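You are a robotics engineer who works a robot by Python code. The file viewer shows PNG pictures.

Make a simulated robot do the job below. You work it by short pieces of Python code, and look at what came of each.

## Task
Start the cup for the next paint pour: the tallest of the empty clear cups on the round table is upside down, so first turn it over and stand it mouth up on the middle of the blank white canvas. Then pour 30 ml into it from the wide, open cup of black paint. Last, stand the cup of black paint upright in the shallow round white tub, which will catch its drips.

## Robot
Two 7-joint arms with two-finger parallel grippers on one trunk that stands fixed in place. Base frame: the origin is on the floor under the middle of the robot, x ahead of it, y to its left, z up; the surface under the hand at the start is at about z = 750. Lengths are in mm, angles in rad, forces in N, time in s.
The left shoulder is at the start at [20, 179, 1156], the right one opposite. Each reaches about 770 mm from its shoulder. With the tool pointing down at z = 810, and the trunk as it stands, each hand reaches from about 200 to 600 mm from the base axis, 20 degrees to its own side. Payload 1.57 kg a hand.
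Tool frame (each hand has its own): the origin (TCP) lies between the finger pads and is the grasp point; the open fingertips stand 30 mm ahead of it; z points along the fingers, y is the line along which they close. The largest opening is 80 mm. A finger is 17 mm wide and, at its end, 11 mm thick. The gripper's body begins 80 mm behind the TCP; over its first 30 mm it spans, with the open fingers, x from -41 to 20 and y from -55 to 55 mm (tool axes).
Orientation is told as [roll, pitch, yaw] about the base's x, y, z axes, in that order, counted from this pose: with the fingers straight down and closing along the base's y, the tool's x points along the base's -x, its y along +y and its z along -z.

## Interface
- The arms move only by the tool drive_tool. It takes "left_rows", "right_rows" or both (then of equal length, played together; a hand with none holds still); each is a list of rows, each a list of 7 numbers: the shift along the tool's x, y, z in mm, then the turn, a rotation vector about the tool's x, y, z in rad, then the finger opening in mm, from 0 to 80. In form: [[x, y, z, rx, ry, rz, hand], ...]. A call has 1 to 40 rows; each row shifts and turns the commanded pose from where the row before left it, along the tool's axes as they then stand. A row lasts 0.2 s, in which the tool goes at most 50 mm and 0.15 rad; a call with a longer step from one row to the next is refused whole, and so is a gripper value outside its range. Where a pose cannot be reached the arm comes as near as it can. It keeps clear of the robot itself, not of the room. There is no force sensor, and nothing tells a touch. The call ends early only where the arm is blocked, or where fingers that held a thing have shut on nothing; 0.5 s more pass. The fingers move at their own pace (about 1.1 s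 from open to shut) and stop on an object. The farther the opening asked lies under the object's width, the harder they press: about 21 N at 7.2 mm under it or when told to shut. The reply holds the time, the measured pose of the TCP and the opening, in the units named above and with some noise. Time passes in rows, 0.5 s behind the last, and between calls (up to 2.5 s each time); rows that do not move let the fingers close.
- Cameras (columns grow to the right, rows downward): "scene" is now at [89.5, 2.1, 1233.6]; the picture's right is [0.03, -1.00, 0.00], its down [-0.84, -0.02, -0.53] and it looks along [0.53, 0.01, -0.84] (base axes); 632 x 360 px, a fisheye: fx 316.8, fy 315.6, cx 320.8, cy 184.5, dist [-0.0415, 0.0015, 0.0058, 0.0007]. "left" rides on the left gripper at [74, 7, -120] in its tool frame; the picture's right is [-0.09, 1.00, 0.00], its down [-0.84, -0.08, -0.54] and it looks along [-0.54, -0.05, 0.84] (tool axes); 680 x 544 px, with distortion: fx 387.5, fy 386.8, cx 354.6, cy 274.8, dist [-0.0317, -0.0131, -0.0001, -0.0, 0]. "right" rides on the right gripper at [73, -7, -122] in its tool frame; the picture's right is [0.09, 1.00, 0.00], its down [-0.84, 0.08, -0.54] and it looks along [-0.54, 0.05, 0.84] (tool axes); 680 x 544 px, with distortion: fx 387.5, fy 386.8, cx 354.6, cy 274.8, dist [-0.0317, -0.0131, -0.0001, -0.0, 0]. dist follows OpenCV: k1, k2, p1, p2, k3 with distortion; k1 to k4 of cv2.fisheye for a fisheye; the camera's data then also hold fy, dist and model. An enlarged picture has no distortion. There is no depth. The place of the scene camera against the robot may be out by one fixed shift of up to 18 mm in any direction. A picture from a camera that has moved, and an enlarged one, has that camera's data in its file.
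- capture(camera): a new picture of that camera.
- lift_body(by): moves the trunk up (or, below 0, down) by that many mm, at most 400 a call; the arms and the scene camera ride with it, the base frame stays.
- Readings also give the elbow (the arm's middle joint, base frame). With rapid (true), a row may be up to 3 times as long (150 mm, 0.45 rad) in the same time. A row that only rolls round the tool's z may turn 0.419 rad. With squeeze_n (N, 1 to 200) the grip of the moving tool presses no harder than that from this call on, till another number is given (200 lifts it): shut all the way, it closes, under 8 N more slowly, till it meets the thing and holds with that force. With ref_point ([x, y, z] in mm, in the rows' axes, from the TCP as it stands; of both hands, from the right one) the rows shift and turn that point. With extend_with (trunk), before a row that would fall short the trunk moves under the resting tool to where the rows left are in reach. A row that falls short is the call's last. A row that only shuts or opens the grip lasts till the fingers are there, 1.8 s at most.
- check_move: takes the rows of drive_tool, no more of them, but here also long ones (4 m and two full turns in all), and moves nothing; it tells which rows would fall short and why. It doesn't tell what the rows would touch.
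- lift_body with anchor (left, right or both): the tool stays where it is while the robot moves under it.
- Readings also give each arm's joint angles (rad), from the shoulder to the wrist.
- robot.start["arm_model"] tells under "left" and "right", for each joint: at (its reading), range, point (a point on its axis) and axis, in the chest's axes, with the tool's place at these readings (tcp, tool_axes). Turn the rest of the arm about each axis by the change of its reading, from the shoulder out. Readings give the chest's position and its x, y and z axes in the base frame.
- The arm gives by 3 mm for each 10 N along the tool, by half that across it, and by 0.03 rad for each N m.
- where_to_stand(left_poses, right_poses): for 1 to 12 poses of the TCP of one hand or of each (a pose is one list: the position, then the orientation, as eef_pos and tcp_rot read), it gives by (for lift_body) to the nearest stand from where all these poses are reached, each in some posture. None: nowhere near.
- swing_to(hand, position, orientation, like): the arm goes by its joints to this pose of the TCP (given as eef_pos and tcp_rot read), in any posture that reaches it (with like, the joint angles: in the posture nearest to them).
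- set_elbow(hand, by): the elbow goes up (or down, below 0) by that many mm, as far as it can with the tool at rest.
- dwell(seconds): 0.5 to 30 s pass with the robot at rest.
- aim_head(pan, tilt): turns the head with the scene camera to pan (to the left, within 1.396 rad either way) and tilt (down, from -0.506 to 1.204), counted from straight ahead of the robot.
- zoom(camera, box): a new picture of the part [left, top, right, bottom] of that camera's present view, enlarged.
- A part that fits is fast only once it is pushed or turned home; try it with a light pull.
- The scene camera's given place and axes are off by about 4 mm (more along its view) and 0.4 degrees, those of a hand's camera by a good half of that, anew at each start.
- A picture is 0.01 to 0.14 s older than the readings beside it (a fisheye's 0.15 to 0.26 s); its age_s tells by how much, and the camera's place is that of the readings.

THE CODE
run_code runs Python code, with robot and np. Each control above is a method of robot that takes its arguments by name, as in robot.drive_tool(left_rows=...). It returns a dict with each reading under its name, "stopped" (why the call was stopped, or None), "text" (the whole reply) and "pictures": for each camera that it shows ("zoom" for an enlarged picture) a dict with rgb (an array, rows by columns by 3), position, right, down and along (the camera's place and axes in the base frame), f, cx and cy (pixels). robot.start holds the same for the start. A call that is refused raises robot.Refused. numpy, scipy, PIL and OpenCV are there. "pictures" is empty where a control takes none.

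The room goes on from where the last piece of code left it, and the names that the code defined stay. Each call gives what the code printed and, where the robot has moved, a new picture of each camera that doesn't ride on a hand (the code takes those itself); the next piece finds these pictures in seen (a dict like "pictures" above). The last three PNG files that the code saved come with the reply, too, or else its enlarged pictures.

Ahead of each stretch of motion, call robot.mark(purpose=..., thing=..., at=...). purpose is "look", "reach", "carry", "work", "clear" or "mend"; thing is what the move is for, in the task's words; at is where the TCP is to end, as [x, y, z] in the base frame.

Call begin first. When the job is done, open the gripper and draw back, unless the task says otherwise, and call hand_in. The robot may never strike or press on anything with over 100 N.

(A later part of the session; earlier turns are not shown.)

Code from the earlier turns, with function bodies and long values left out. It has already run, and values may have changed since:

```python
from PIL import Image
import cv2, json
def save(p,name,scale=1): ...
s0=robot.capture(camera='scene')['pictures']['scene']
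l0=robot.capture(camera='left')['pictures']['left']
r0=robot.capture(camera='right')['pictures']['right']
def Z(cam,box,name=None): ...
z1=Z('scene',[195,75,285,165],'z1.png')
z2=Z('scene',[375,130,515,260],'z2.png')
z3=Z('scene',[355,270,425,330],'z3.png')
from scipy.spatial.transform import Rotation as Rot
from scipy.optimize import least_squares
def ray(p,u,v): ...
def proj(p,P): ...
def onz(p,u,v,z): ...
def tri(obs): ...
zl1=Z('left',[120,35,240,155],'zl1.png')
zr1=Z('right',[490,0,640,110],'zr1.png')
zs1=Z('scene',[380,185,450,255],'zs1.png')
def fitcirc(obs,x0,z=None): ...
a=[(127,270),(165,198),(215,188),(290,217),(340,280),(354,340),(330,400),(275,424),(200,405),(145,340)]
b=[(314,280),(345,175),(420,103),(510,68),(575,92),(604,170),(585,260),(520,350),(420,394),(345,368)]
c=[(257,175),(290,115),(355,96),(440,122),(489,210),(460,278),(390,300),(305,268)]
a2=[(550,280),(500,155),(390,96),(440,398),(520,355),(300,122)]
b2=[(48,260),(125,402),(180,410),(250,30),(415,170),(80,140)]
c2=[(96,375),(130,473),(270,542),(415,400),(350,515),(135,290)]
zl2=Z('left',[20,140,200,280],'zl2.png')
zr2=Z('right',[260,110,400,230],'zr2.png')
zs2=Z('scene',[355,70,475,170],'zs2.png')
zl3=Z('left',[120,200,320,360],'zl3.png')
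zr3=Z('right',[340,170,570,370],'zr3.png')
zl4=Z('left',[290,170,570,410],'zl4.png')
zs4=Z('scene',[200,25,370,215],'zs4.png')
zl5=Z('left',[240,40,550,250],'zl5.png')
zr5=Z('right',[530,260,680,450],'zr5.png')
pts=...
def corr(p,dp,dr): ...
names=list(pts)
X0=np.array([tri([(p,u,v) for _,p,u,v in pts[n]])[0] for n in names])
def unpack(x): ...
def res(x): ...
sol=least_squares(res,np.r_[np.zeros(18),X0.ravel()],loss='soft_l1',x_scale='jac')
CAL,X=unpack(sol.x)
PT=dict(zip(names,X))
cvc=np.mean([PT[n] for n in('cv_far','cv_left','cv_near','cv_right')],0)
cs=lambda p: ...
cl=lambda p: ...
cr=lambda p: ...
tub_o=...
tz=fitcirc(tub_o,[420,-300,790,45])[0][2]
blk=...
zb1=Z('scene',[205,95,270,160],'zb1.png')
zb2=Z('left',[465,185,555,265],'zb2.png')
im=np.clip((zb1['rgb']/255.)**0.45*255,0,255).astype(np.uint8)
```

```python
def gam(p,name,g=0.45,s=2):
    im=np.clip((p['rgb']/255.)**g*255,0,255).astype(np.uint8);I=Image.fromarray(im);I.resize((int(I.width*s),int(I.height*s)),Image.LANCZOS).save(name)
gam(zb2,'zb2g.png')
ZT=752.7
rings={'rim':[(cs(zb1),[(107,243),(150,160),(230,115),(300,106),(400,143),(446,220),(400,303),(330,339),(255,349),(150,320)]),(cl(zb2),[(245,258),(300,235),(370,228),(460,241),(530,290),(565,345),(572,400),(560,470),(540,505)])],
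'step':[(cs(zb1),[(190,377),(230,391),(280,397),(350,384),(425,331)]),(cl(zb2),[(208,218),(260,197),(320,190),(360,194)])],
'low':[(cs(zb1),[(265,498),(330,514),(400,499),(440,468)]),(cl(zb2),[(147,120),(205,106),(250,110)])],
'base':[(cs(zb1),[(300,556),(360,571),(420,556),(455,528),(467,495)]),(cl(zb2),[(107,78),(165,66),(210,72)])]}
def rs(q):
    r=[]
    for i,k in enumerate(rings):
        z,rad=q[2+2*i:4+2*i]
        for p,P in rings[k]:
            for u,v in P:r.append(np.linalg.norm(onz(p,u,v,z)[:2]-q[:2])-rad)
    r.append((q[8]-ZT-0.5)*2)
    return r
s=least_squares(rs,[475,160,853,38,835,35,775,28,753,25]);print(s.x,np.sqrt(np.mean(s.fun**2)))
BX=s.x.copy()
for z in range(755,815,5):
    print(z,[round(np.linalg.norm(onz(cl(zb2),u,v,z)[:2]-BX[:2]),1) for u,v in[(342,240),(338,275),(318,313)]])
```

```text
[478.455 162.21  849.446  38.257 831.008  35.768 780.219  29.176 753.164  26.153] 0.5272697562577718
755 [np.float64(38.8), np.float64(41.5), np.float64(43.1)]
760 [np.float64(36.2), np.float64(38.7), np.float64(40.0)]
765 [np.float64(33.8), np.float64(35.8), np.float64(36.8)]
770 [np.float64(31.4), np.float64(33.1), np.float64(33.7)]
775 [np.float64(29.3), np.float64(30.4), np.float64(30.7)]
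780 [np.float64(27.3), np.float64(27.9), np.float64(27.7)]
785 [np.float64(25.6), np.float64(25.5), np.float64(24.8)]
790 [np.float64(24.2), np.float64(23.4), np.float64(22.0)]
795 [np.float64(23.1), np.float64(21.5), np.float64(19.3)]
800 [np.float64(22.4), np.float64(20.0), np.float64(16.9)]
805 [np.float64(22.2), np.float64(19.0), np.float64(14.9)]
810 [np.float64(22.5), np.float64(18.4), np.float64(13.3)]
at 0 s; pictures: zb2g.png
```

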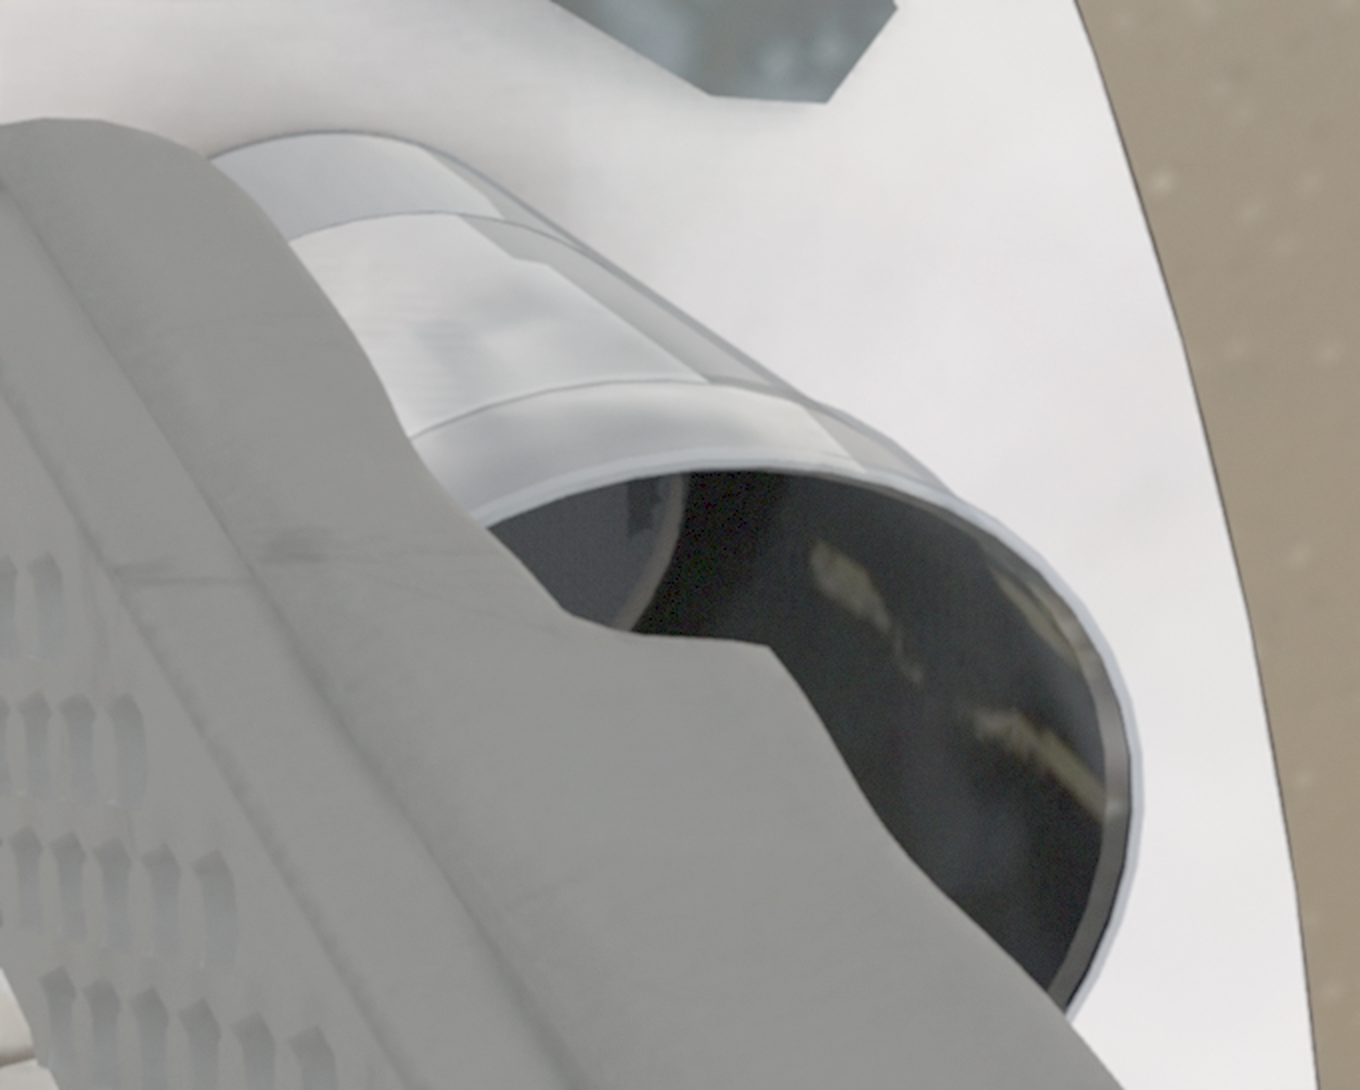

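```python
from scipy.spatial.transform import Slerp, RotationSpline
from scipy.interpolate import PchipInterpolator, CubicSpline
R0=np.diag([-1.,1,-1])
def R_rpy(rpy): return Rot.from_euler('xyz',rpy).as_matrix()@R0
def rpy_R(R): return Rot.from_matrix(R@R0.T).as_euler('xyz')
def Rax(ax,deg):
    ax={'x':[1,0,0],'y':[0,1,0],'z':[0,0,1]}[ax] if isinstance(ax,str) else ax
    ax=np.array(ax,float);return Rot.from_rotvec(ax/np.linalg.norm(ax)*np.radians(deg)).as_matrix()
def Rhp(head,pitch):  # camera up, fingers along heading, pitched down
    h,p=np.radians([head,pitch]);z=np.array([np.cos(h)*np.cos(p),np.sin(h)*np.cos(p),-np.sin(p)])
    x=np.array([np.cos(h)*np.sin(p),np.sin(h)*np.sin(p),np.cos(p)]);return np.stack([x,np.cross(z,x),z],1)
CMD={'left':[np.array([339.,13.7,1079.8]),R0.copy(),80.],'right':[np.array([385.2,-305.2,1015.3]),R0.copy(),80.]}
def rows_of(hand,poses,start=None):
    p,R,g=start or CMD[hand];rows=[]
    for P,Q,G in poses:
        rows.append([float(v) for v in np.r_[R.T@(P-p),Rot.from_matrix(R.T@Q).as_rotvec(),G]]);p,R=P,Q
    return rows
AM=robot.start['arm_model']
def fk(hand,q,chest=(0.9,0.6,1156.3)):
    m=AM[hand];R=np.eye(3);t=np.zeros(3);P=[]
    for i in range(7):
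        pt=np.array(m['point'][i]);P.append(R@pt+t)
        Ri=Rot.from_rotvec(np.array(m['axis'][i])*(q[i]-m['at'][i])).as_matrix()
        t=t+R@(pt-Ri@pt);R=R@Ri
    return R@np.array(m['tcp'])+t+chest,R@np.array(m['tool_axes']).T,np.array(P)+chest
def ik(hand,p,R,q0,chest=(0.9,0.6,1156.3)):
    lo,hi=np.array(AM[hand]['range']).T
    def f(q):
        P,Q,_=fk(hand,q,chest);return np.r_[P-p,300*Rot.from_matrix(Q.T@R).as_rotvec(),1.0*(q-q0)]
    s=least_squares(f,np.clip(q0,lo+1e-3,hi-1e-3),bounds=(lo,hi));return s.x,np.linalg.norm(s.fun[:6])
A=np.array
CUP=A([304,-152.7])
Lp=[(A([304,-152.7,905]),R0,80),(A([304,-152.7,838]),R0,80),(A([304,-152.7,900]),R0,80),(A([345,-50,1035]),Rax('x',-90)@R0,80)]
print(robot.check_move(left_rows=rows_of('left',Lp))['text'])
Rp=[(A([345,-200,1035]),Rax('x',90)@R0,80),(A([345,-140,1035]),Rax('x',90)@R0,80),(A([541,-189,1000]),Rax('z',-70)@R0,80),(A([541,-189,890]),Rax('z',-70)@R0,80),(A([541,-189,980]),Rax('z',-70)@R0,80)]
print(robot.check_move(right_rows=rows_of('right',Rp))['text'])
```

```text
every row is in reach
every row is in reach
at 0 s; pictures: scene
```

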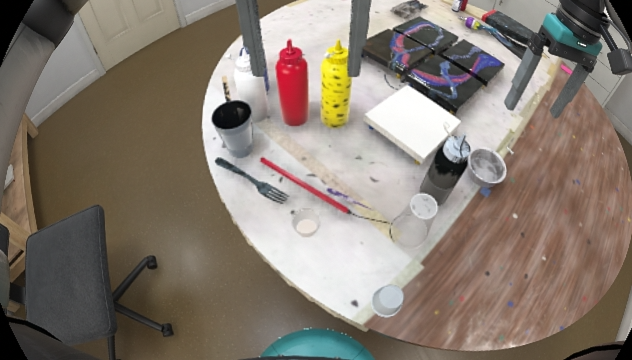

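```python
def dense(start,poses,n=8):
    out=[];p,R,_=start
    for P,Q,G in poses:
        rv=Rot.from_matrix(R.T@Q).as_rotvec()
        for t in np.linspace(0,1,n+1)[1:]: out.append((p+(P-p)*t,R@Rot.from_rotvec(rv*t).as_matrix(),G))
        p,R=P,Q
    return out
def simik(hand,poses,q,every=8,chest=(0.9,0.6,1156.3)):
    q=A(q)
    for i,(P,Q,G) in enumerate(poses):
        q,e=ik(hand,P,Q,q,chest)
        if (i+1)%every==0 or e>2: print(i,P.round(),q.round(2),round(e,1),'elbow',fk(hand,q,chest)[2][3].round())
    return q
simik('left',dense(CMD['left'],Lp),robot.start['left_joint angles'])
BC=A([478.4,162.2])
def pourpose(head,beta,ph,tilt,lip,g=55):
    p=A([np.cos(np.radians(ph)),np.sin(np.radians(ph)),0]);q=np.cross([0,0,1],p);T=Rax(q,tilt)
    return lip-T@(38*p+A([0,0,96.7-g])),T@Rhp(head,beta),80
lip=A([535,-199,902])
Rq=Rp+[(A([400,0,1010]),Rhp(50,60),80),(A([410,115,850]),Rhp(35,28),80),(A([478,162,808]),Rhp(35,28),80),(A([450,100,950]),Rhp(35,28),80),(A([470,-200,1020]),Rhp(40,28),80),pourpose(45,28,65,45,lip+[0,0,50]),pourpose(45,28,65,78,lip),pourpose(45,28,65,40,lip+[0,0,30]),(A([436,-332,870]),Rhp(25,28),80),(A([436,-332,810]),Rhp(25,28),80)]
simik('right',dense(CMD['right'],Rq),robot.start['right_joint angles'])
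print(robot.check_move(right_rows=rows_of('right',Rq))['text'])
```

```text
7 [ 304. -153.  905.] [ 1.38 -0.12 -1.53  1.56  1.38 -1.63  1.67] 0.0 elbow [ 302.  117. 1104.]
15 [ 304. -153.  838.] [ 1.27 -0.12 -1.64  1.49  1.28 -1.52  1.63] 0.0 elbow [ 293.  116. 1071.]
23 [ 304. -153.  900.] [ 1.38 -0.12 -1.54  1.55  1.38 -1.62  1.66] 0.0 elbow [ 302.  117. 1102.]
31 [ 345.  -50. 1035.] [ 0.53  0.65 -0.68  2.02  2.06 -0.78  0.52] 0.0 elbow [161. 343. 958.]
7 [ 345. -200. 1035.] [ 0.18  1.03 -0.12  1.68 -0.54  1.42 -3.  ] 0.0 elbow [  76. -427. 1012.]
15 [ 345. -140. 1035.] [ 0.22  0.97 -0.2   1.83 -0.63  1.24 -2.93] 0.0 elbow [  85. -415.  997.]
23 [ 541. -189. 1000.] [ 1.47  0.44 -1.11  0.96 -1.9   1.86 -1.47] 0.0 elbow [ 295. -279. 1142.]
31 [ 541. -189.  890.] [ 1.28  0.44 -1.15  0.96 -1.95  1.65 -1.48] 0.0 elbow [ 287. -280. 1089.]
39 [ 541. -189.  980.] [ 1.43  0.45 -1.11  0.98 -1.91  1.82 -1.46] 0.0 elbow [ 294. -281. 1132.]
47 [ 400.    0. 1010.] [ 1.08  0.5  -0.86  2.1  -2.01  1.69  0.43] 0.0 elbow [ 264. -298. 1047.]
53 [408.  86. 890.] [ 1.04  0.48 -1.53  2.08 -2.86  1.08  1.07] 7.4 elbow [ 256. -288. 1021.]
54 [409. 101. 870.] [ 0.95  0.44 -1.44  2.   -2.86  1.04  0.99] 34.2 elbow [ 246. -278.  999.]
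55 [410. 115. 850.] [-0.19 -0.4  -0.27  1.91 -2.86  0.86 -0.75] 32.7 elbow [ -1. -58. 891.]
56 [418. 121. 845.] [-0.15 -0.4  -0.26  1.85 -2.86  0.84 -0.74] 32.8 elbow [  8. -58. 890.]
57 [427. 127. 840.] [-0.12 -0.4  -0.26  1.79 -2.86  0.81 -0.74] 32.8 elbow [ 17. -58. 890.]
58 [436. 133. 834.] [-0.08 -0.4  -0.26  1.74 -2.86  0.78 -0.73] 32.7 elbow [ 27. -58. 890.]
59 [444. 138. 829.] [-0.04 -0.4  -0.26  1.68 -2.86  0.75 -0.72] 32.5 elbow [ 37. -58. 890.]
60 [452. 144. 824.] [-0.   -0.4  -0.26  1.61 -2.86  0.72 -0.71] 32.2 elbow [ 47. -58. 891.]
61 [461. 150. 818.] [ 0.04 -0.4  -0.26  1.55 -2.86  0.69 -0.7 ] 31.8 elbow [ 58. -58. 892.]
62 [470. 156. 813.] [ 0.08 -0.4  -0.26  1.48 -2.86  0.66 -0.68] 31.2 elbow [ 69. -58. 894.]
63 [478. 162. 808.] [ 0.12 -0.4  -0.26  1.41 -2.86  0.62 -0.67] 30.5 elbow [ 80. -58. 896.]
64 [474. 154. 826.] [ 0.1  -0.4  -0.25  1.5  -2.86  0.7  -0.67] 33.5 elbow [ 74. -58. 895.]
65 [471. 146. 844.] [ 0.08 -0.4  -0.25  1.59 -2.86  0.77 -0.67] 36.3 elbow [ 69. -59. 894.]
66 [468. 139. 861.] [ 0.07 -0.4  -0.24  1.67 -2.86  0.84 -0.67] 38.9 elbow [ 66. -59. 893.]
67 [464. 131. 879.] [ 1.38  0.24 -1.86  1.75 -2.86  0.9   1.48] 35.2 elbow [ 303. -222. 1094.]
68 [460. 123. 897.] [ 1.3   0.32 -1.73  1.83 -2.86  0.94  1.35] 29.8 elbow [ 294. -243. 1075.]
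69 [457. 116. 914.] [ 1.27  0.36 -1.67  1.9  -2.86  0.98  1.3 ] 23.9 elbow [ 290. -256. 1071.]
70 [454. 108. 932.] [ 1.27  0.4  -1.63  1.96 -2.86  1.01  1.28] 17.7 elbow [ 287. -266. 1072.]
71 [450. 100. 950.] [ 1.27  0.43 -1.6   2.02 -2.86  1.05  1.27] 11.0 elbow [ 284. -275. 1074.]
79 [ 470. -200. 1020.] [ 0.95  1.37 -1.02  2.05 -1.61  0.5  -0.11] 0.0 elbow [  97. -459. 1121.]
87 [ 511. -250.  949.] [ 1.27  0.98 -1.19  1.66 -1.87  1.32 -0.28] 0.0 elbow [ 199. -406. 1111.]
95 [ 514. -243.  930.] [ 1.41  0.63 -1.44  1.41 -2.1   1.75 -0.28] 0.0 elbow [ 270. -328. 1121.]
103 [ 511. -250.  924.] [ 1.19  1.02 -1.19  1.66 -1.86  1.17 -0.3 ] 0.0 elbow [ 186. -414. 1101.]
111 [ 436. -332.  870.] [ 0.82  1.51 -1.47  1.83 -2.14 -0.12  0.3 ] 0.1 elbow [  57. -467. 1127.]
119 [ 436. -332.  810.] [ 0.71  1.38 -1.48  1.66 -2.03 -0.25  0.15] 0.0 elbow [  77. -459. 1094.]
right hand would fall short: row 6, 7, 8, 9, 10 (row 6: the arm would meet the other arm; short by 15.0 mm and 0.07 rad; another posture of the arm reaches the last pose; with extend_with the robot looks for a place from which the rows are in reach)
at 0 s; pictures: scene
```

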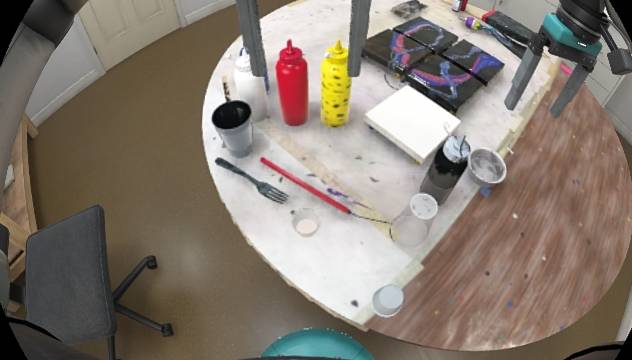

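```python
def ik_el(hand,p,R,q0,ez,chest=(0.9,0.6,1156.3)):
    def f(q):
        P,Q,J=fk(hand,q,chest);return np.r_[P-p,300*Rot.from_matrix(Q.T@R).as_rotvec(),0.2*(J[3][2]-ez)]
    s=least_squares(f,q0);return s.x,np.linalg.norm(s.fun[:6])
for head in (35,50,60,70):
  for pitch in (28,35,42):
    print(head,pitch,[ik_el('right',A([478,162,810]),Rhp(head,pitch),A([1.,0.2,-1.2,1.5,-2.3,0.6,0.7]),ez)[0].round(2).tolist() for ez in (960,1020)])
print('white',fitcirc([(cs(zb1),[(455,296),(490,296),(540,278),(575,245),(582,215)]),(cl(zl4),[(367,248),(380,222),(405,211)])],[576,147,753,30],ZT+2))
print('red',fitcirc([(cs(zs4),[(329,350),(345,369),(370,374),(395,366),(409,342)]),(cl(zl4),[(223,243),(240,214),(270,202),(300,209)])],[561,58,753,30],ZT+2))
print('yel',fitcirc([(cs(zs4),[(445,355),(460,374),(482,378),(508,369),(521,348)]),(cl(zl4),[(92,235),(110,214),(135,209),(165,218)])],[561,-25,753,30],ZT+2))
print('blkb',fitcirc([(cl(zl2),[(535,38),(590,55),(630,100),(643,150)]),(cs(z2),[(169,292),(250,347)])],[382,-209,753,30],ZT+2))
print('blk cap',tri([(cl(zl2),412,412),(cs(zs2),441,360),(cr(zr3),544,146)]))
```

```text
35 28 [[0.83, 0.15, -1.49, 1.45, -3.28, 0.75, 1.2], [1.12, 0.12, -1.88, 1.45, -3.26, 0.79, 1.64]]
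35 35 [[0.82, 0.12, -1.39, 1.45, -3.06, 0.84, 0.97], [1.11, 0.12, -1.78, 1.45, -3.02, 0.8, 1.39]]
35 42 [[0.81, 0.07, -1.3, 1.42, -2.9, 0.95, 0.78], [1.1, 0.1, -1.68, 1.42, -2.79, 0.85, 1.16]]
50 28 [[0.81, 0.22, -1.38, 1.41, -2.91, 0.46, 0.7], [1.11, 0.21, -1.82, 1.41, -3.23, 0.43, 1.43]]
50 35 [[0.81, 0.18, -1.3, 1.41, -2.7, 0.62, 0.47], [1.1, 0.2, -1.72, 1.41, -2.82, 0.5, 1.01]]
50 42 [[0.8, 0.12, -1.21, 1.38, -2.6, 0.8, 0.32], [1.09, 0.17, -1.63, 1.38, -2.55, 0.63, 0.72]]
60 28 [[0.8, 0.22, -1.3, 1.33, -2.31, 0.37, -0.01], [1.1, 0.24, -1.77, 1.33, -2.93, 0.19, 1.03]]
60 35 [[0.8, 0.18, -1.22, 1.34, -2.31, 0.57, -0.04], [1.09, 0.22, -1.68, 1.34, -2.39, 0.35, 0.46]]
60 42 [[0.79, 0.12, -1.13, 1.32, -2.34, 0.78, -0.07], [1.09, 0.19, -1.59, 1.32, -2.22, 0.53, 0.27]]
70 28 [[0.79, 0.19, -1.19, 1.2, -1.7, 0.47, -0.73], [1.1, 0.23, -1.72, 1.2, -1.08, 0.16, -0.92]]
70 35 [[0.79, 0.15, -1.11, 1.22, -1.94, 0.65, -0.55], [1.09, 0.21, -1.63, 1.22, -1.63, 0.34, -0.41]]
70 42 [[0.78, 0.09, -1.02, 1.21, -2.11, 0.84, -0.47], [1.08, 0.17, -1.54, 1.21, -1.8, 0.53, -0.28]]
white (array([574.2, 144.7, 754.7,  27.2]), 0.46)
red (array([563.4,  58.2, 754.7,  29.4]), 0.18)
yel (array([559.8, -24.9, 754.7,  28.2]), 0.97)
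blkb (array([ 382.4, -209.5,  754.7,   26.9]), 0.39)
blk cap (array([ 406.8, -188.5,  912.4]), [0.4, 0.4, 0.2])
at 0 s; pictures: none, as the robot has not moved
```

```python
def ease(n):
    t=np.linspace(0,1,n+1)[1:];return 0.5-0.5*np.cos(np.pi*t)
def curve(start,wps,knots=None):
    W=[tuple(start)]+list(wps);P=A([w[0] for w in W],float);G=A([w[2] for w in W],float)
    Rm=W[len(W)//2][1]
    V=A([Rot.from_matrix(Rm.T@w[1]).as_rotvec() for w in W])
    if knots is None:
        d=np.sqrt(np.sum(np.diff(P,axis=0)**2,1)+(300**2)*np.sum(np.diff(V,axis=0)**2,1))+1e-3
        knots=np.r_[0,np.cumsum(d)]/d.sum()
    f=PchipInterpolator(knots,np.c_[P,V,G])
    def at(s):
        y=f(np.clip(s,0,1));return (y[:3],Rm@Rot.from_rotvec(y[3:6]).as_matrix(),float(np.clip(y[6],0,80)))
    return at
def path(hand,wps,n=None,vmax=42,wmax=0.135,knots=None,start=None):
    st=start or CMD[hand];at=curve(st,wps,knots)
    for m in ([n] if n else range(2,41)):
        ps=[at(s) for s in ease(m)];r=A(rows_of(hand,ps,st))
        if np.linalg.norm(r[:,:3],axis=1).max()<=vmax and np.linalg.norm(r[:,3:6],axis=1).max()<=wmax:break
    return ps
LAST=robot.start
def meas(hand,r=None):
    r=r or LAST;return A(r[hand+'_eef_pos'],float),R_rpy(r[hand+'_tcp_rot'])
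def go(left=None,right=None,check=True,**kw):
    global LAST
    args={h+'_rows':rows_of(h,ps) for h,ps in(('left',left),('right',right)) if ps}
    if check:
        t=robot.check_move(**args)['text']
        if 'every row is in reach' not in t: print('NOT MOVED:',t);raise RuntimeError(t)
    r=robot.drive_tool(**args,**kw);LAST=r
    print('t',r['time_s'],'stopped',r['stopped'],'rows',len(left or right),'chest',r['chest position'])
    for h,ps in(('left',left),('right',right)):
        if ps:
            CMD[h]=[A(ps[-1][0],float),ps[-1][1],ps[-1][2]];p,R=meas(h)
            print(h,p,'err',(p-CMD[h][0]).round(1),Rot.from_matrix(R@CMD[h][1].T).as_rotvec().round(3),'gap',r[h+'_finger_gap'],'q',r[h+'_joint angles'],'elbow',r[h+'_elbow'])
    if r['stopped']: raise RuntimeError(r['text'])
    return r
def cap(cam,name=None,s=1.5):
    p=robot.capture(camera=cam)['pictures'][cam]
    if name:save(p,name,s)
    return p
robot.mark(purpose='reach',thing='tallest empty clear cup, upside down',at=[304,-153,838])
r=go(left=path('left',[(A([312,-125,970]),R0,75),(A([304,-152.7,895]),R0,70)]))
l1=cap('left','l1.png');r1=cap('right','r1.png')
```

```text
t 2.5 stopped None rows 10 chest [0.9, 0.6, 1156.3]
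left [ 305.4 -152.8  893.7] err [ 1.4 -0.1 -1.3] [ 0.001 -0.002  0.002] gap 71.3 q [1.478, -0.117, -1.656, 1.548, 1.478, -1.494, 1.676] elbow [301.9, 119.6, 1126.8]
at 3 s; pictures: scene, l1.png, r1.png
```

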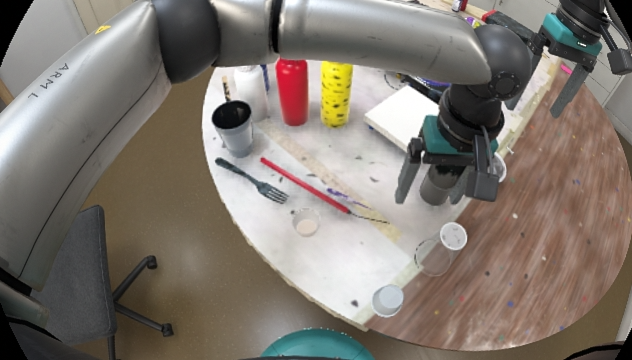

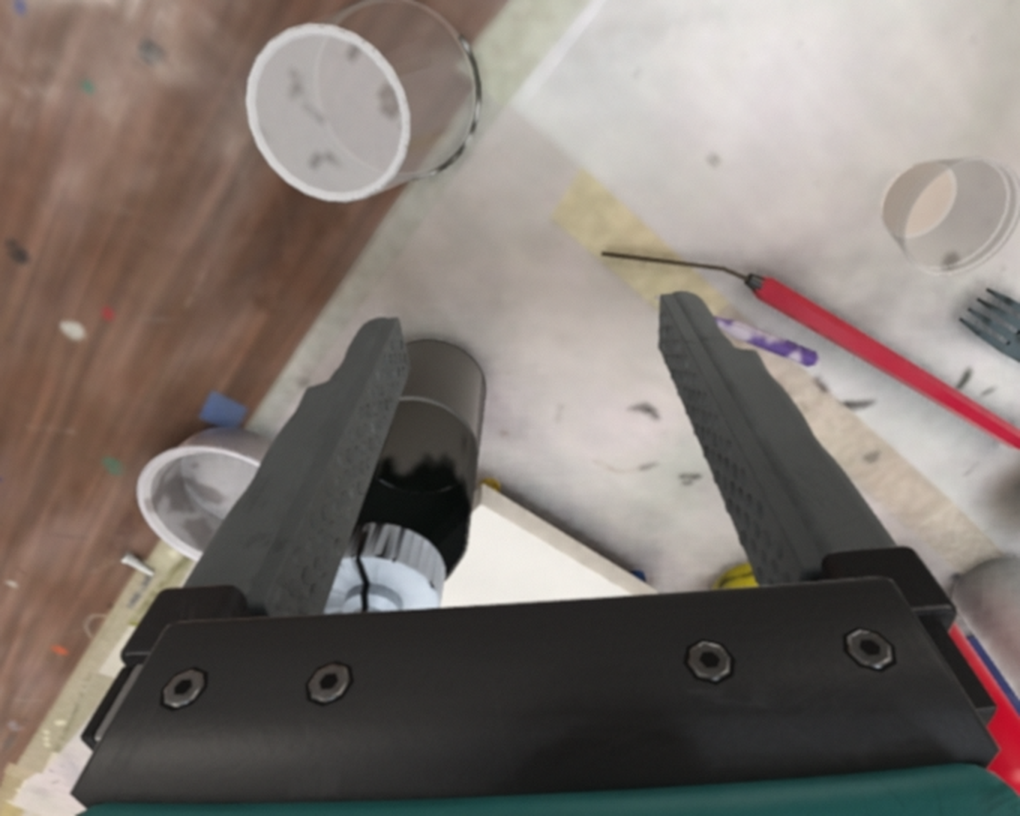

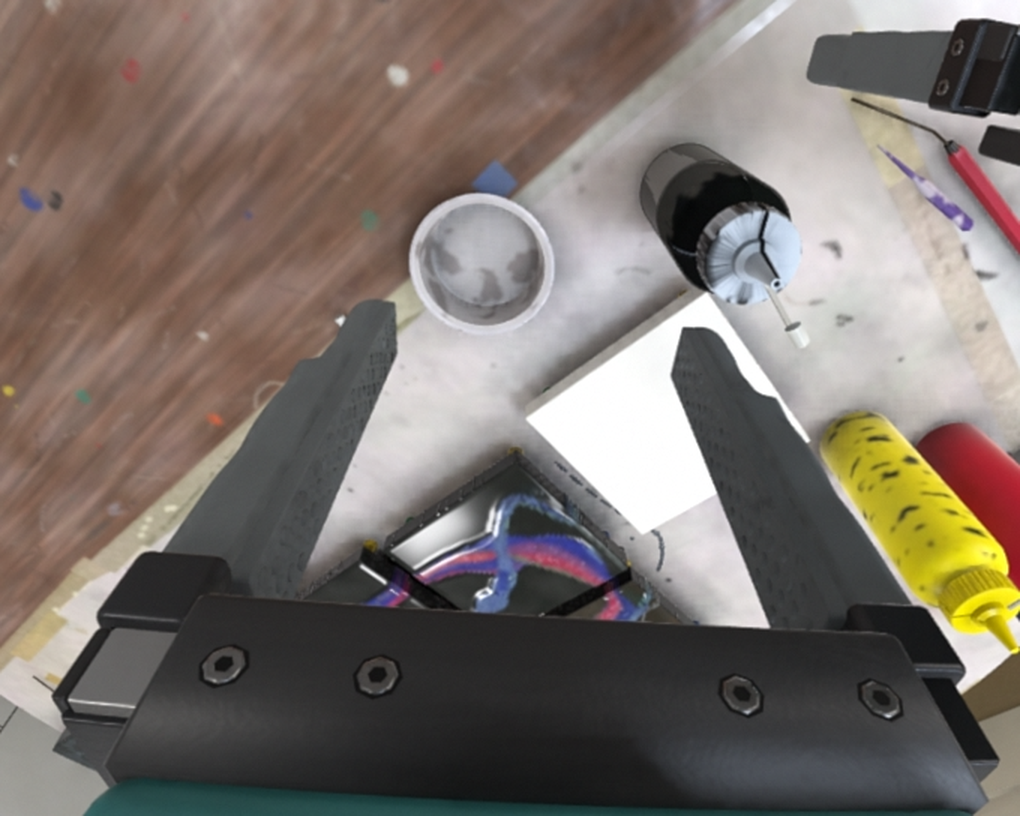

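```python
s1=cap('scene')
d=np.abs(s1['rgb'].astype(int)-s0['rgb'].astype(int)).astype(np.uint8)
Image.fromarray(np.clip(d.astype(int)*3,0,255).astype(np.uint8)).resize((1264,720)).save('d.png')
zl6=Z('left',[150,0,340,150],'zl6.png')
zs6=Z('scene',[405,213,475,283],'zs6.png')
```

```text
at 3 s; pictures: d.png, zl6.png, zs6.png
```

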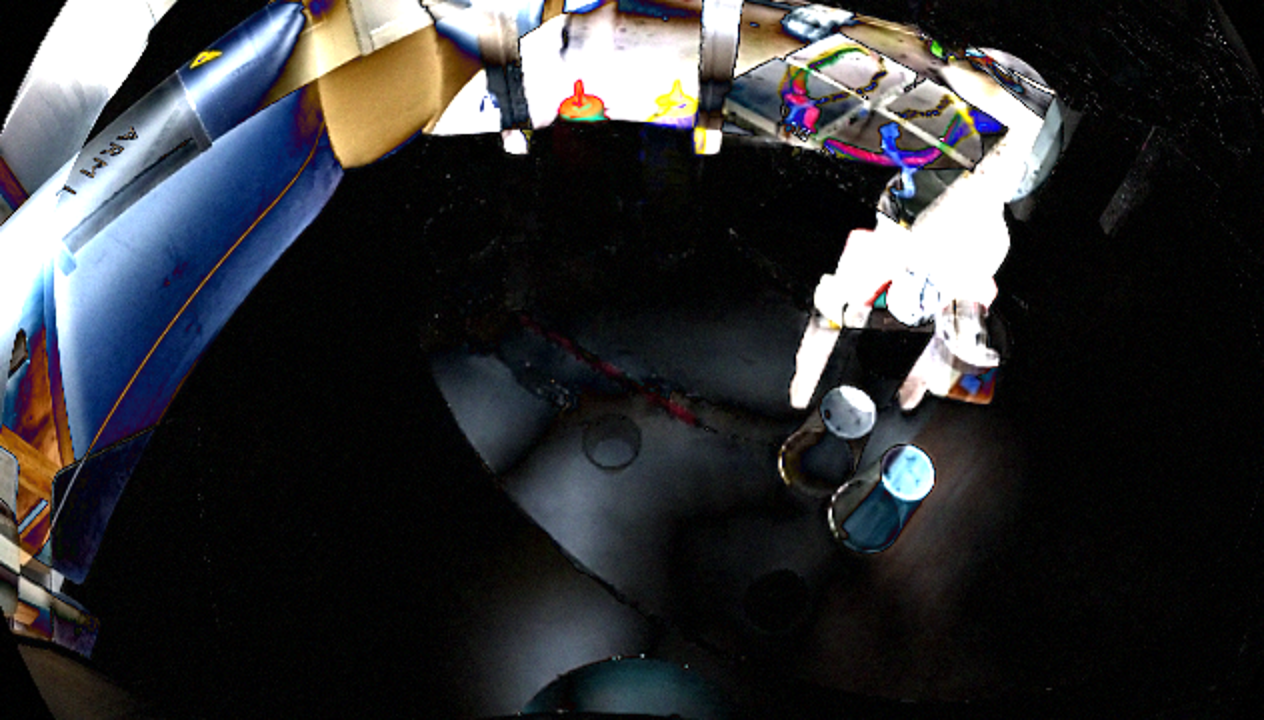

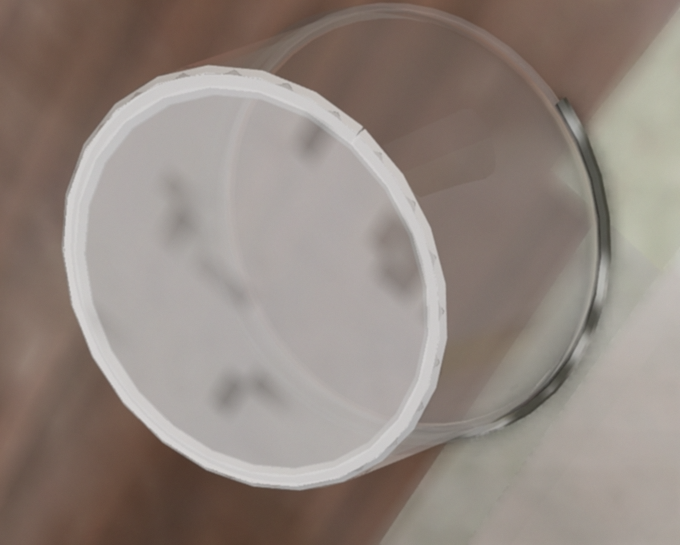

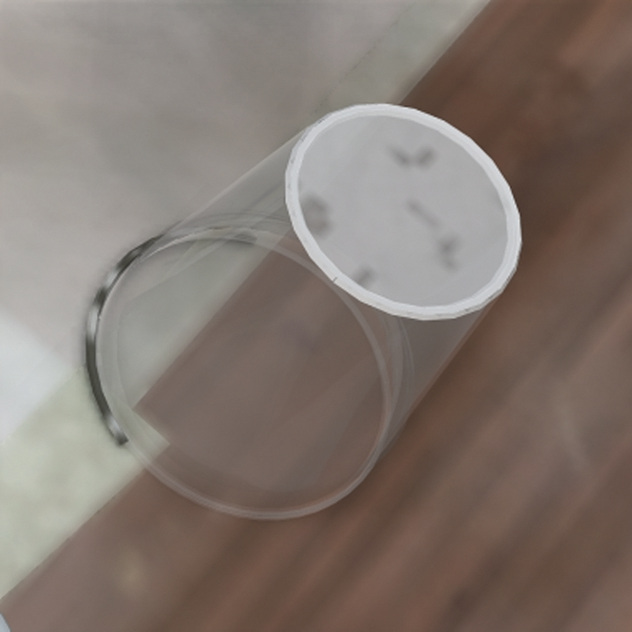

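```python
def camR(p): return np.stack([p['right'],p['down'],p['along']],1)
def mkc(c,p0):
    dp=camR(p0).T@CAL[c][0];dr=camR(p0).T@CAL[c][1]
    return lambda p:corr(p,camR(p)@dp,camR(p)@dr)
cl=mkc('l',l0);cr=mkc('r',r0)
a=[(63,240),(82,152),(140,87),(215,65),(320,96),(400,175),(446,310),(420,420),(350,478),(290,490),(190,462),(95,360)]
c=[(285,180),(315,124),(375,103),(460,130),(521,230),(495,297),(430,320),(335,279)]
print(fitcirc([(cl(zl6),a),(cs(zs6),c)],[260,-190,848,22]))
for o in [(cl(zl6),a),(zl6,a),(cs(zs6),c)]: print(fitcirc([o],[260,-190,848,22],847.5))
a2=[(390,3),(480,25),(568,100),(611,240),(580,365),(480,436)];c2=[(85,335),(122,446),(270,520),(350,492),(160,236),(110,272)]
for o in [(cl(zl6),a2),(cs(zs6),c2)]: print(fitcirc([o],[260,-190,848,34],754))
print('wire tip',onz(cl(l1),602/1.5,254/1.5,754.6),PT['wire_tip'])
print(robot.check_move(left_rows=rows_of('left',[(A([261,-194,885]),R0,70),(A([261,-194,838]),R0,70),(A([261,-194,900]),R0,70),(A([345,-50,1035]),Rax('x',-90)@R0,70)]))['text'])
```

```text
(array([ 244.9, -188.1,  868.8,   19.7]), 3.54)
(array([ 244.7, -199.1,  847.5,   21.3]), 0.09)
(array([ 243.1, -200.7,  847.5,   21.4]), 0.08)
(array([ 255.9, -192.8,  847.5,   21.4]), 0.17)
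(array([ 245.4, -198.3,  754. ,   32.9]), 0.16)
(array([ 256. , -191.7,  754. ,   33.2]), 0.06)
wire tip [ 317.889 -119.894  754.6  ] [ 320.221 -119.916  754.645]
every row is in reach
at 3 s; pictures: scene
```

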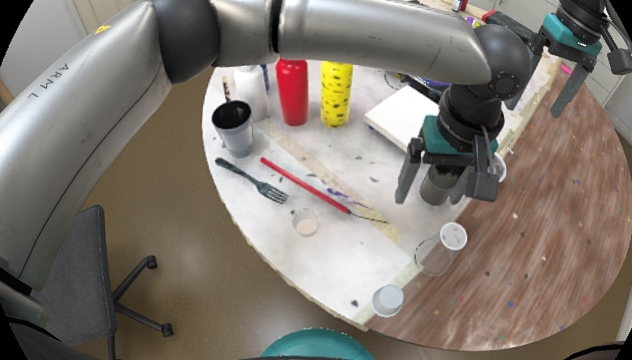

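```python
print(zl6['age_s'],zs6['age_s'])
LAST=robot.dwell(seconds=1.0);print(LAST['time_s'],LAST['left_eef_pos'],LAST['left_tcp_rot'])
l2=cap('left','l2.png',1)
zl7=Z('left',[130,0,320,150],'zl7.png')
zs7=Z('scene',[412,220,492,300],'zs7.png')
```

```text
0.05 0.217
3.7 [305.4, -153.1, 893.9] [0.001, -0.001, 0.002]
at 4 s; pictures: scene, l2.png, zl7.png, zs7.png
```

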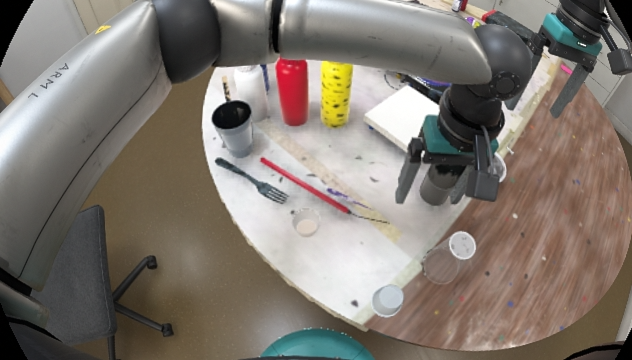

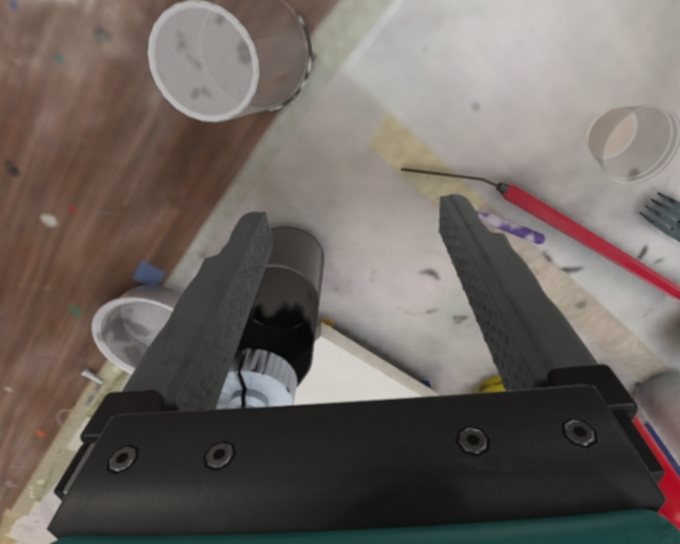

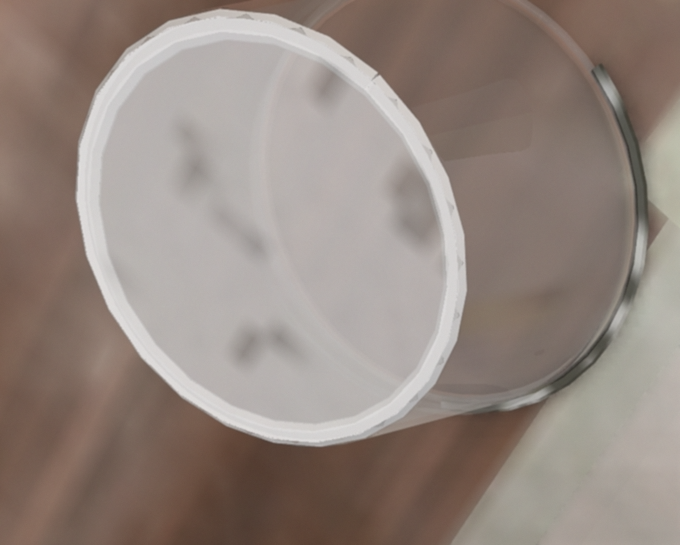

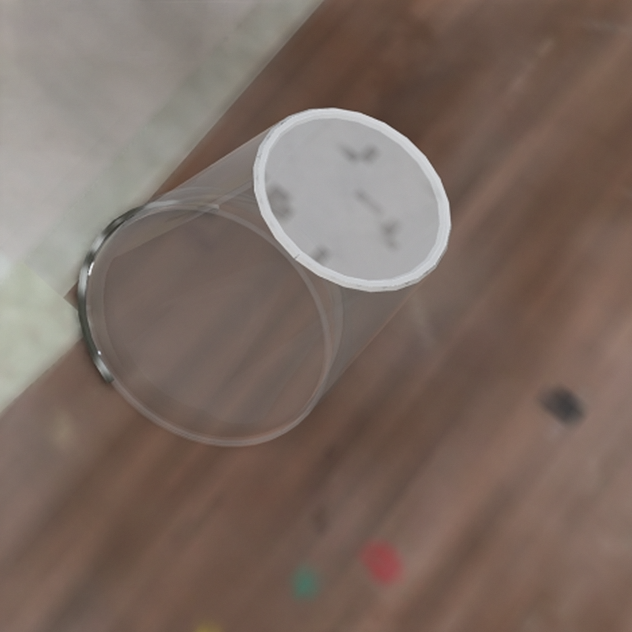

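```python
a=[(77,190),(96,90),(155,32),(225,9),(330,40),(415,120),(466,265),(440,375),(368,435),(315,446),(210,418),(108,305)]
c=[(253,180),(278,125),(330,108),(400,131),(452,220),(428,272),(372,292),(295,259)]
print(fitcirc([(cl(zl7),a),(cs(zs7),c)],[240,-205,848,22]))
for o in [(cl(zl7),a),(zl7,a),(cs(zs7),c)]: print(fitcirc([o],[240,-205,848,22],847.5))
zl7b=Z('left',[130,0,320,150])
print(cv2.phaseCorrelate(zl7['rgb'][20:450,60:480].mean(2),zl7b['rgb'][20:450,60:480].mean(2)))
for yaw in (0,20,40):
  Ry=Rax('z',yaw)@R0
  print(yaw,robot.check_move(left_rows=rows_of('left',[(A([240,-205,890]),Ry,70),(A([240,-205,838]),Ry,70),(A([240,-205,900]),Ry,70),(A([345,-50,1035]),Rax('x',-90)@R0,70)]))['text'])
simik('left',[(A([240,-205,838]),R0,70)],LAST['left_joint angles'],1)
print('small cup',fitcirc([(cs(z3),[(139,295),(280,448),(190,192),(385,390),(175,400)])],[190,-125,753,25],ZT+1))
```

```text
(array([ 238.8, -202. ,  852.5,   20.9]), 0.36)
(array([ 238.9, -203.7,  847.5,   21.3]), 0.1)
(array([ 237.3, -205.3,  847.5,   21.4]), 0.1)
(array([ 240.9, -204.6,  847.5,   21.6]), 0.24)
((0.010274682065016805, 0.003231203097101343), 0.9394470907293591)
0 every row is in reach
20 every row is in reach
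40 every row is in reach
0 [ 240 -205  838] [ 1.35 -0.33 -1.77  1.46  1.38 -1.42  1.82] 0.0 elbow [ 280.   59. 1093.]
small cup (array([ 183.4, -107.8,  753.7,   25.2]), 0.26)
at 4 s; pictures: scene, 042_zoom.png
```

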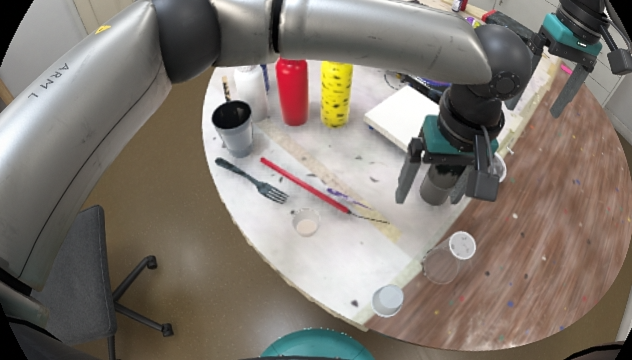

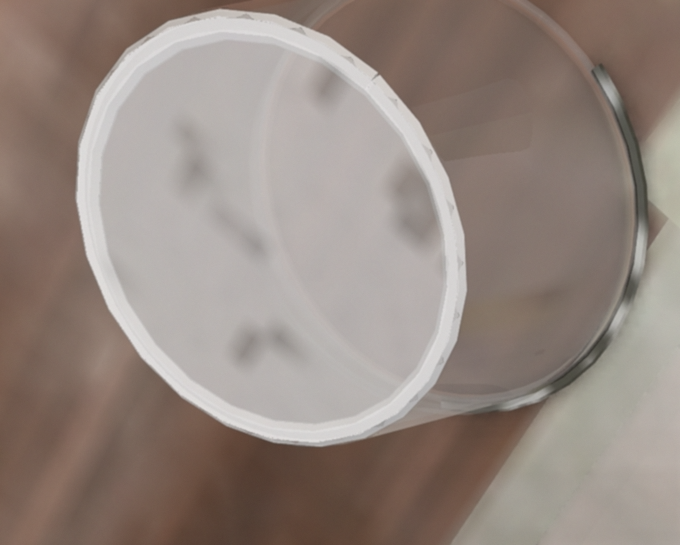

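```python
robot.mark(purpose='reach',thing='tallest empty clear cup, upside down',at=[240,-204,838])
r=go(left=path('left',[(A([255,-192,895]),R0,70),(A([239.5,-204,888]),R0,70)],n=5))
l3=cap('left','l3.png')
print(proj(cl(l3),[[240,-204,847.5]])*1.5)
zl8=Z('left',[270,110,440,270],'zl8.png')
```

```text
t 5.1 stopped None rows 5 chest [0.3, -0.5, 1155.7]
left [ 238.8 -204.7  889. ] err [-0.7 -0.7  1. ] [ 0.001 -0.002  0.002] gap 71.3 q [1.463, -0.323, -1.682, 1.517, 1.47, -1.489, 1.852] elbow [285.7, 64.0, 1125.7]
[[531.016 326.401]]
at 5 s; pictures: scene, l3.png, zl8.png
```

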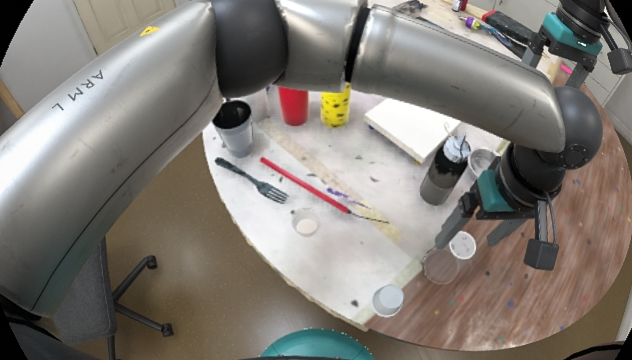

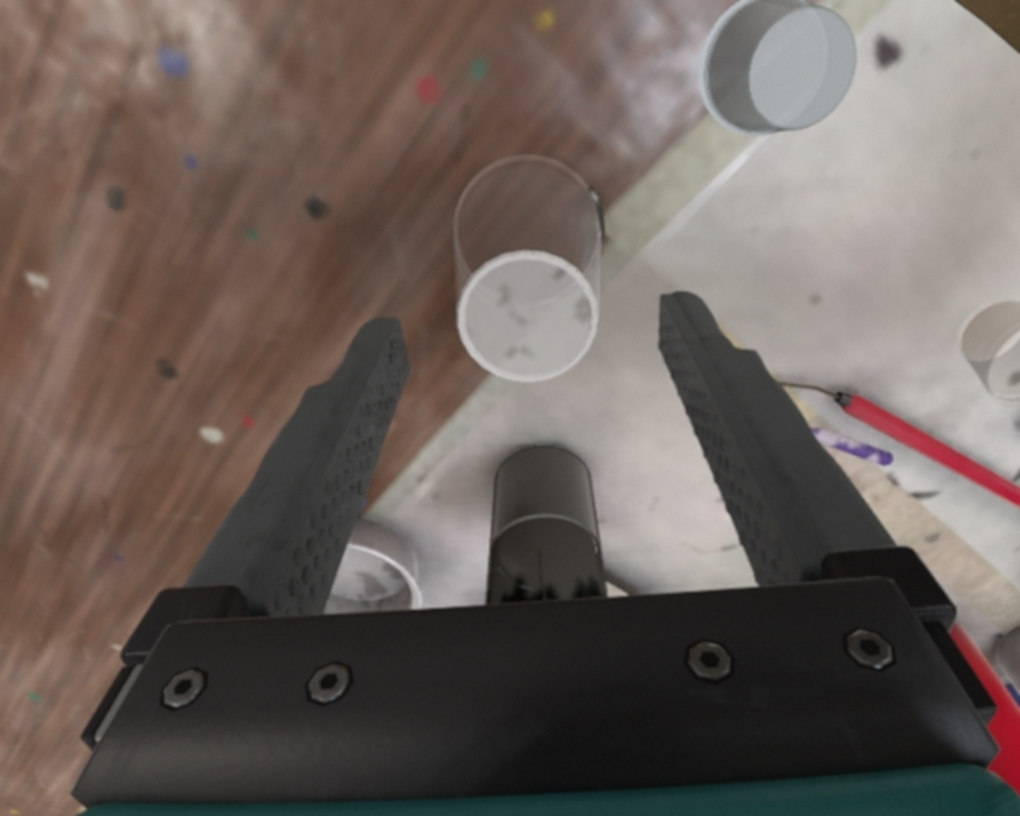

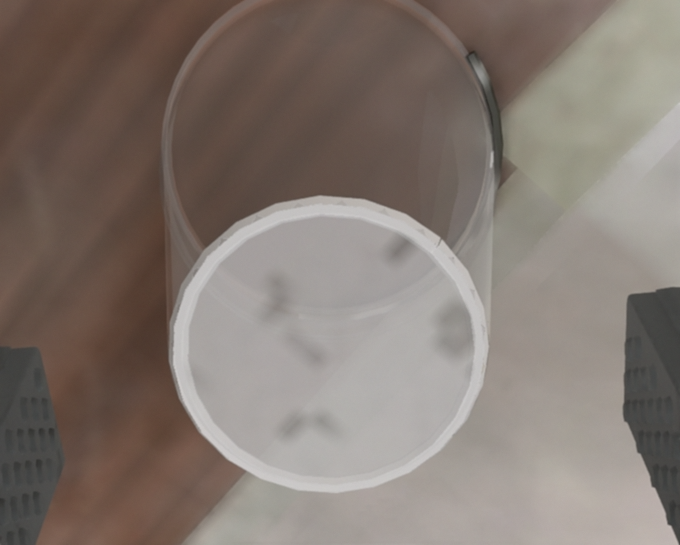

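```python
a8=[(168,350),(190,270),(250,213),(325,196),(410,217),(472,280),(490,350),(465,425),(400,478),(333,492),(250,472),(190,415)]
print(fitcirc([(cl(zl7),a),(cl(zl8),a8)],[240,-205,848,22]))
print(fitcirc([(zl7,a),(zl8,a8)],[240,-205,848,22]))
print(fitcirc([(cl(zl8),a8)],[240,-205,848,22],847.5))
print(fitcirc([(cl(zl8),[(162,150),(185,60),(240,3),(420,2),(478,55),(503,150)])],[240,-205,754,33],754))
print(fitcirc([(cl(zl7),a),(cl(zl8),a8),(cs(zs7),c)],[240,-205,848,22]))
# fingertip inner corners
for f_ in (cl,lambda p:p): print([onz(f_(l3),u/1.5,v/1.5,859).round(1) for u,v in[(399,318),(410,368),(660,295),(658,345)]])
```

```text
(array([ 239.1, -204.8,  844.6,   21.7]), 0.14)
(array([ 237.5, -206.3,  845.2,   21.7]), 0.15)
(array([ 237.9, -204.8,  847.5,   21.3]), 0.13)
(array([ 238.8, -204.4,  754. ,   33.1]), 0.15)
(array([ 239.3, -204.5,  846.6,   21.5]), 0.9)
[array([ 228.9, -240. ,  859. ]), array([ 244.8, -240.1,  859. ]), array([ 228.6, -167.6,  859. ]), array([ 243.8, -167.8,  859. ])]
[array([ 227.5, -241.5,  859. ]), array([ 243.5, -241.7,  859. ]), array([ 227.2, -169. ,  859. ]), array([ 242.5, -169.1,  859. ])]
at 5 s; pictures: none, as the robot has not moved
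```

```python
P=A([240,-204.3,838.])
ps=path('left',[(P,R0,66)],n=4)+[(P,R0,66),(P,R0,0)]
r=go(left=ps,squeeze_n=8)
l4=cap('left','l4.png')
zs8=Z('scene',[400,190,530,310],'zs8.png')
```

```text
t 7.5 stopped None rows 6 chest [0.3, -0.5, 1155.7]
left [ 241.3 -205.2  839.4] err [ 1.3 -0.9  1.4] [ 0.003 -0.001  0.002] gap 48.9 q [1.367, -0.333, -1.777, 1.457, 1.391, -1.415, 1.827] elbow [277.5, 57.7, 1092.6]
at 8 s; pictures: scene, l4.png, zs8.png
```

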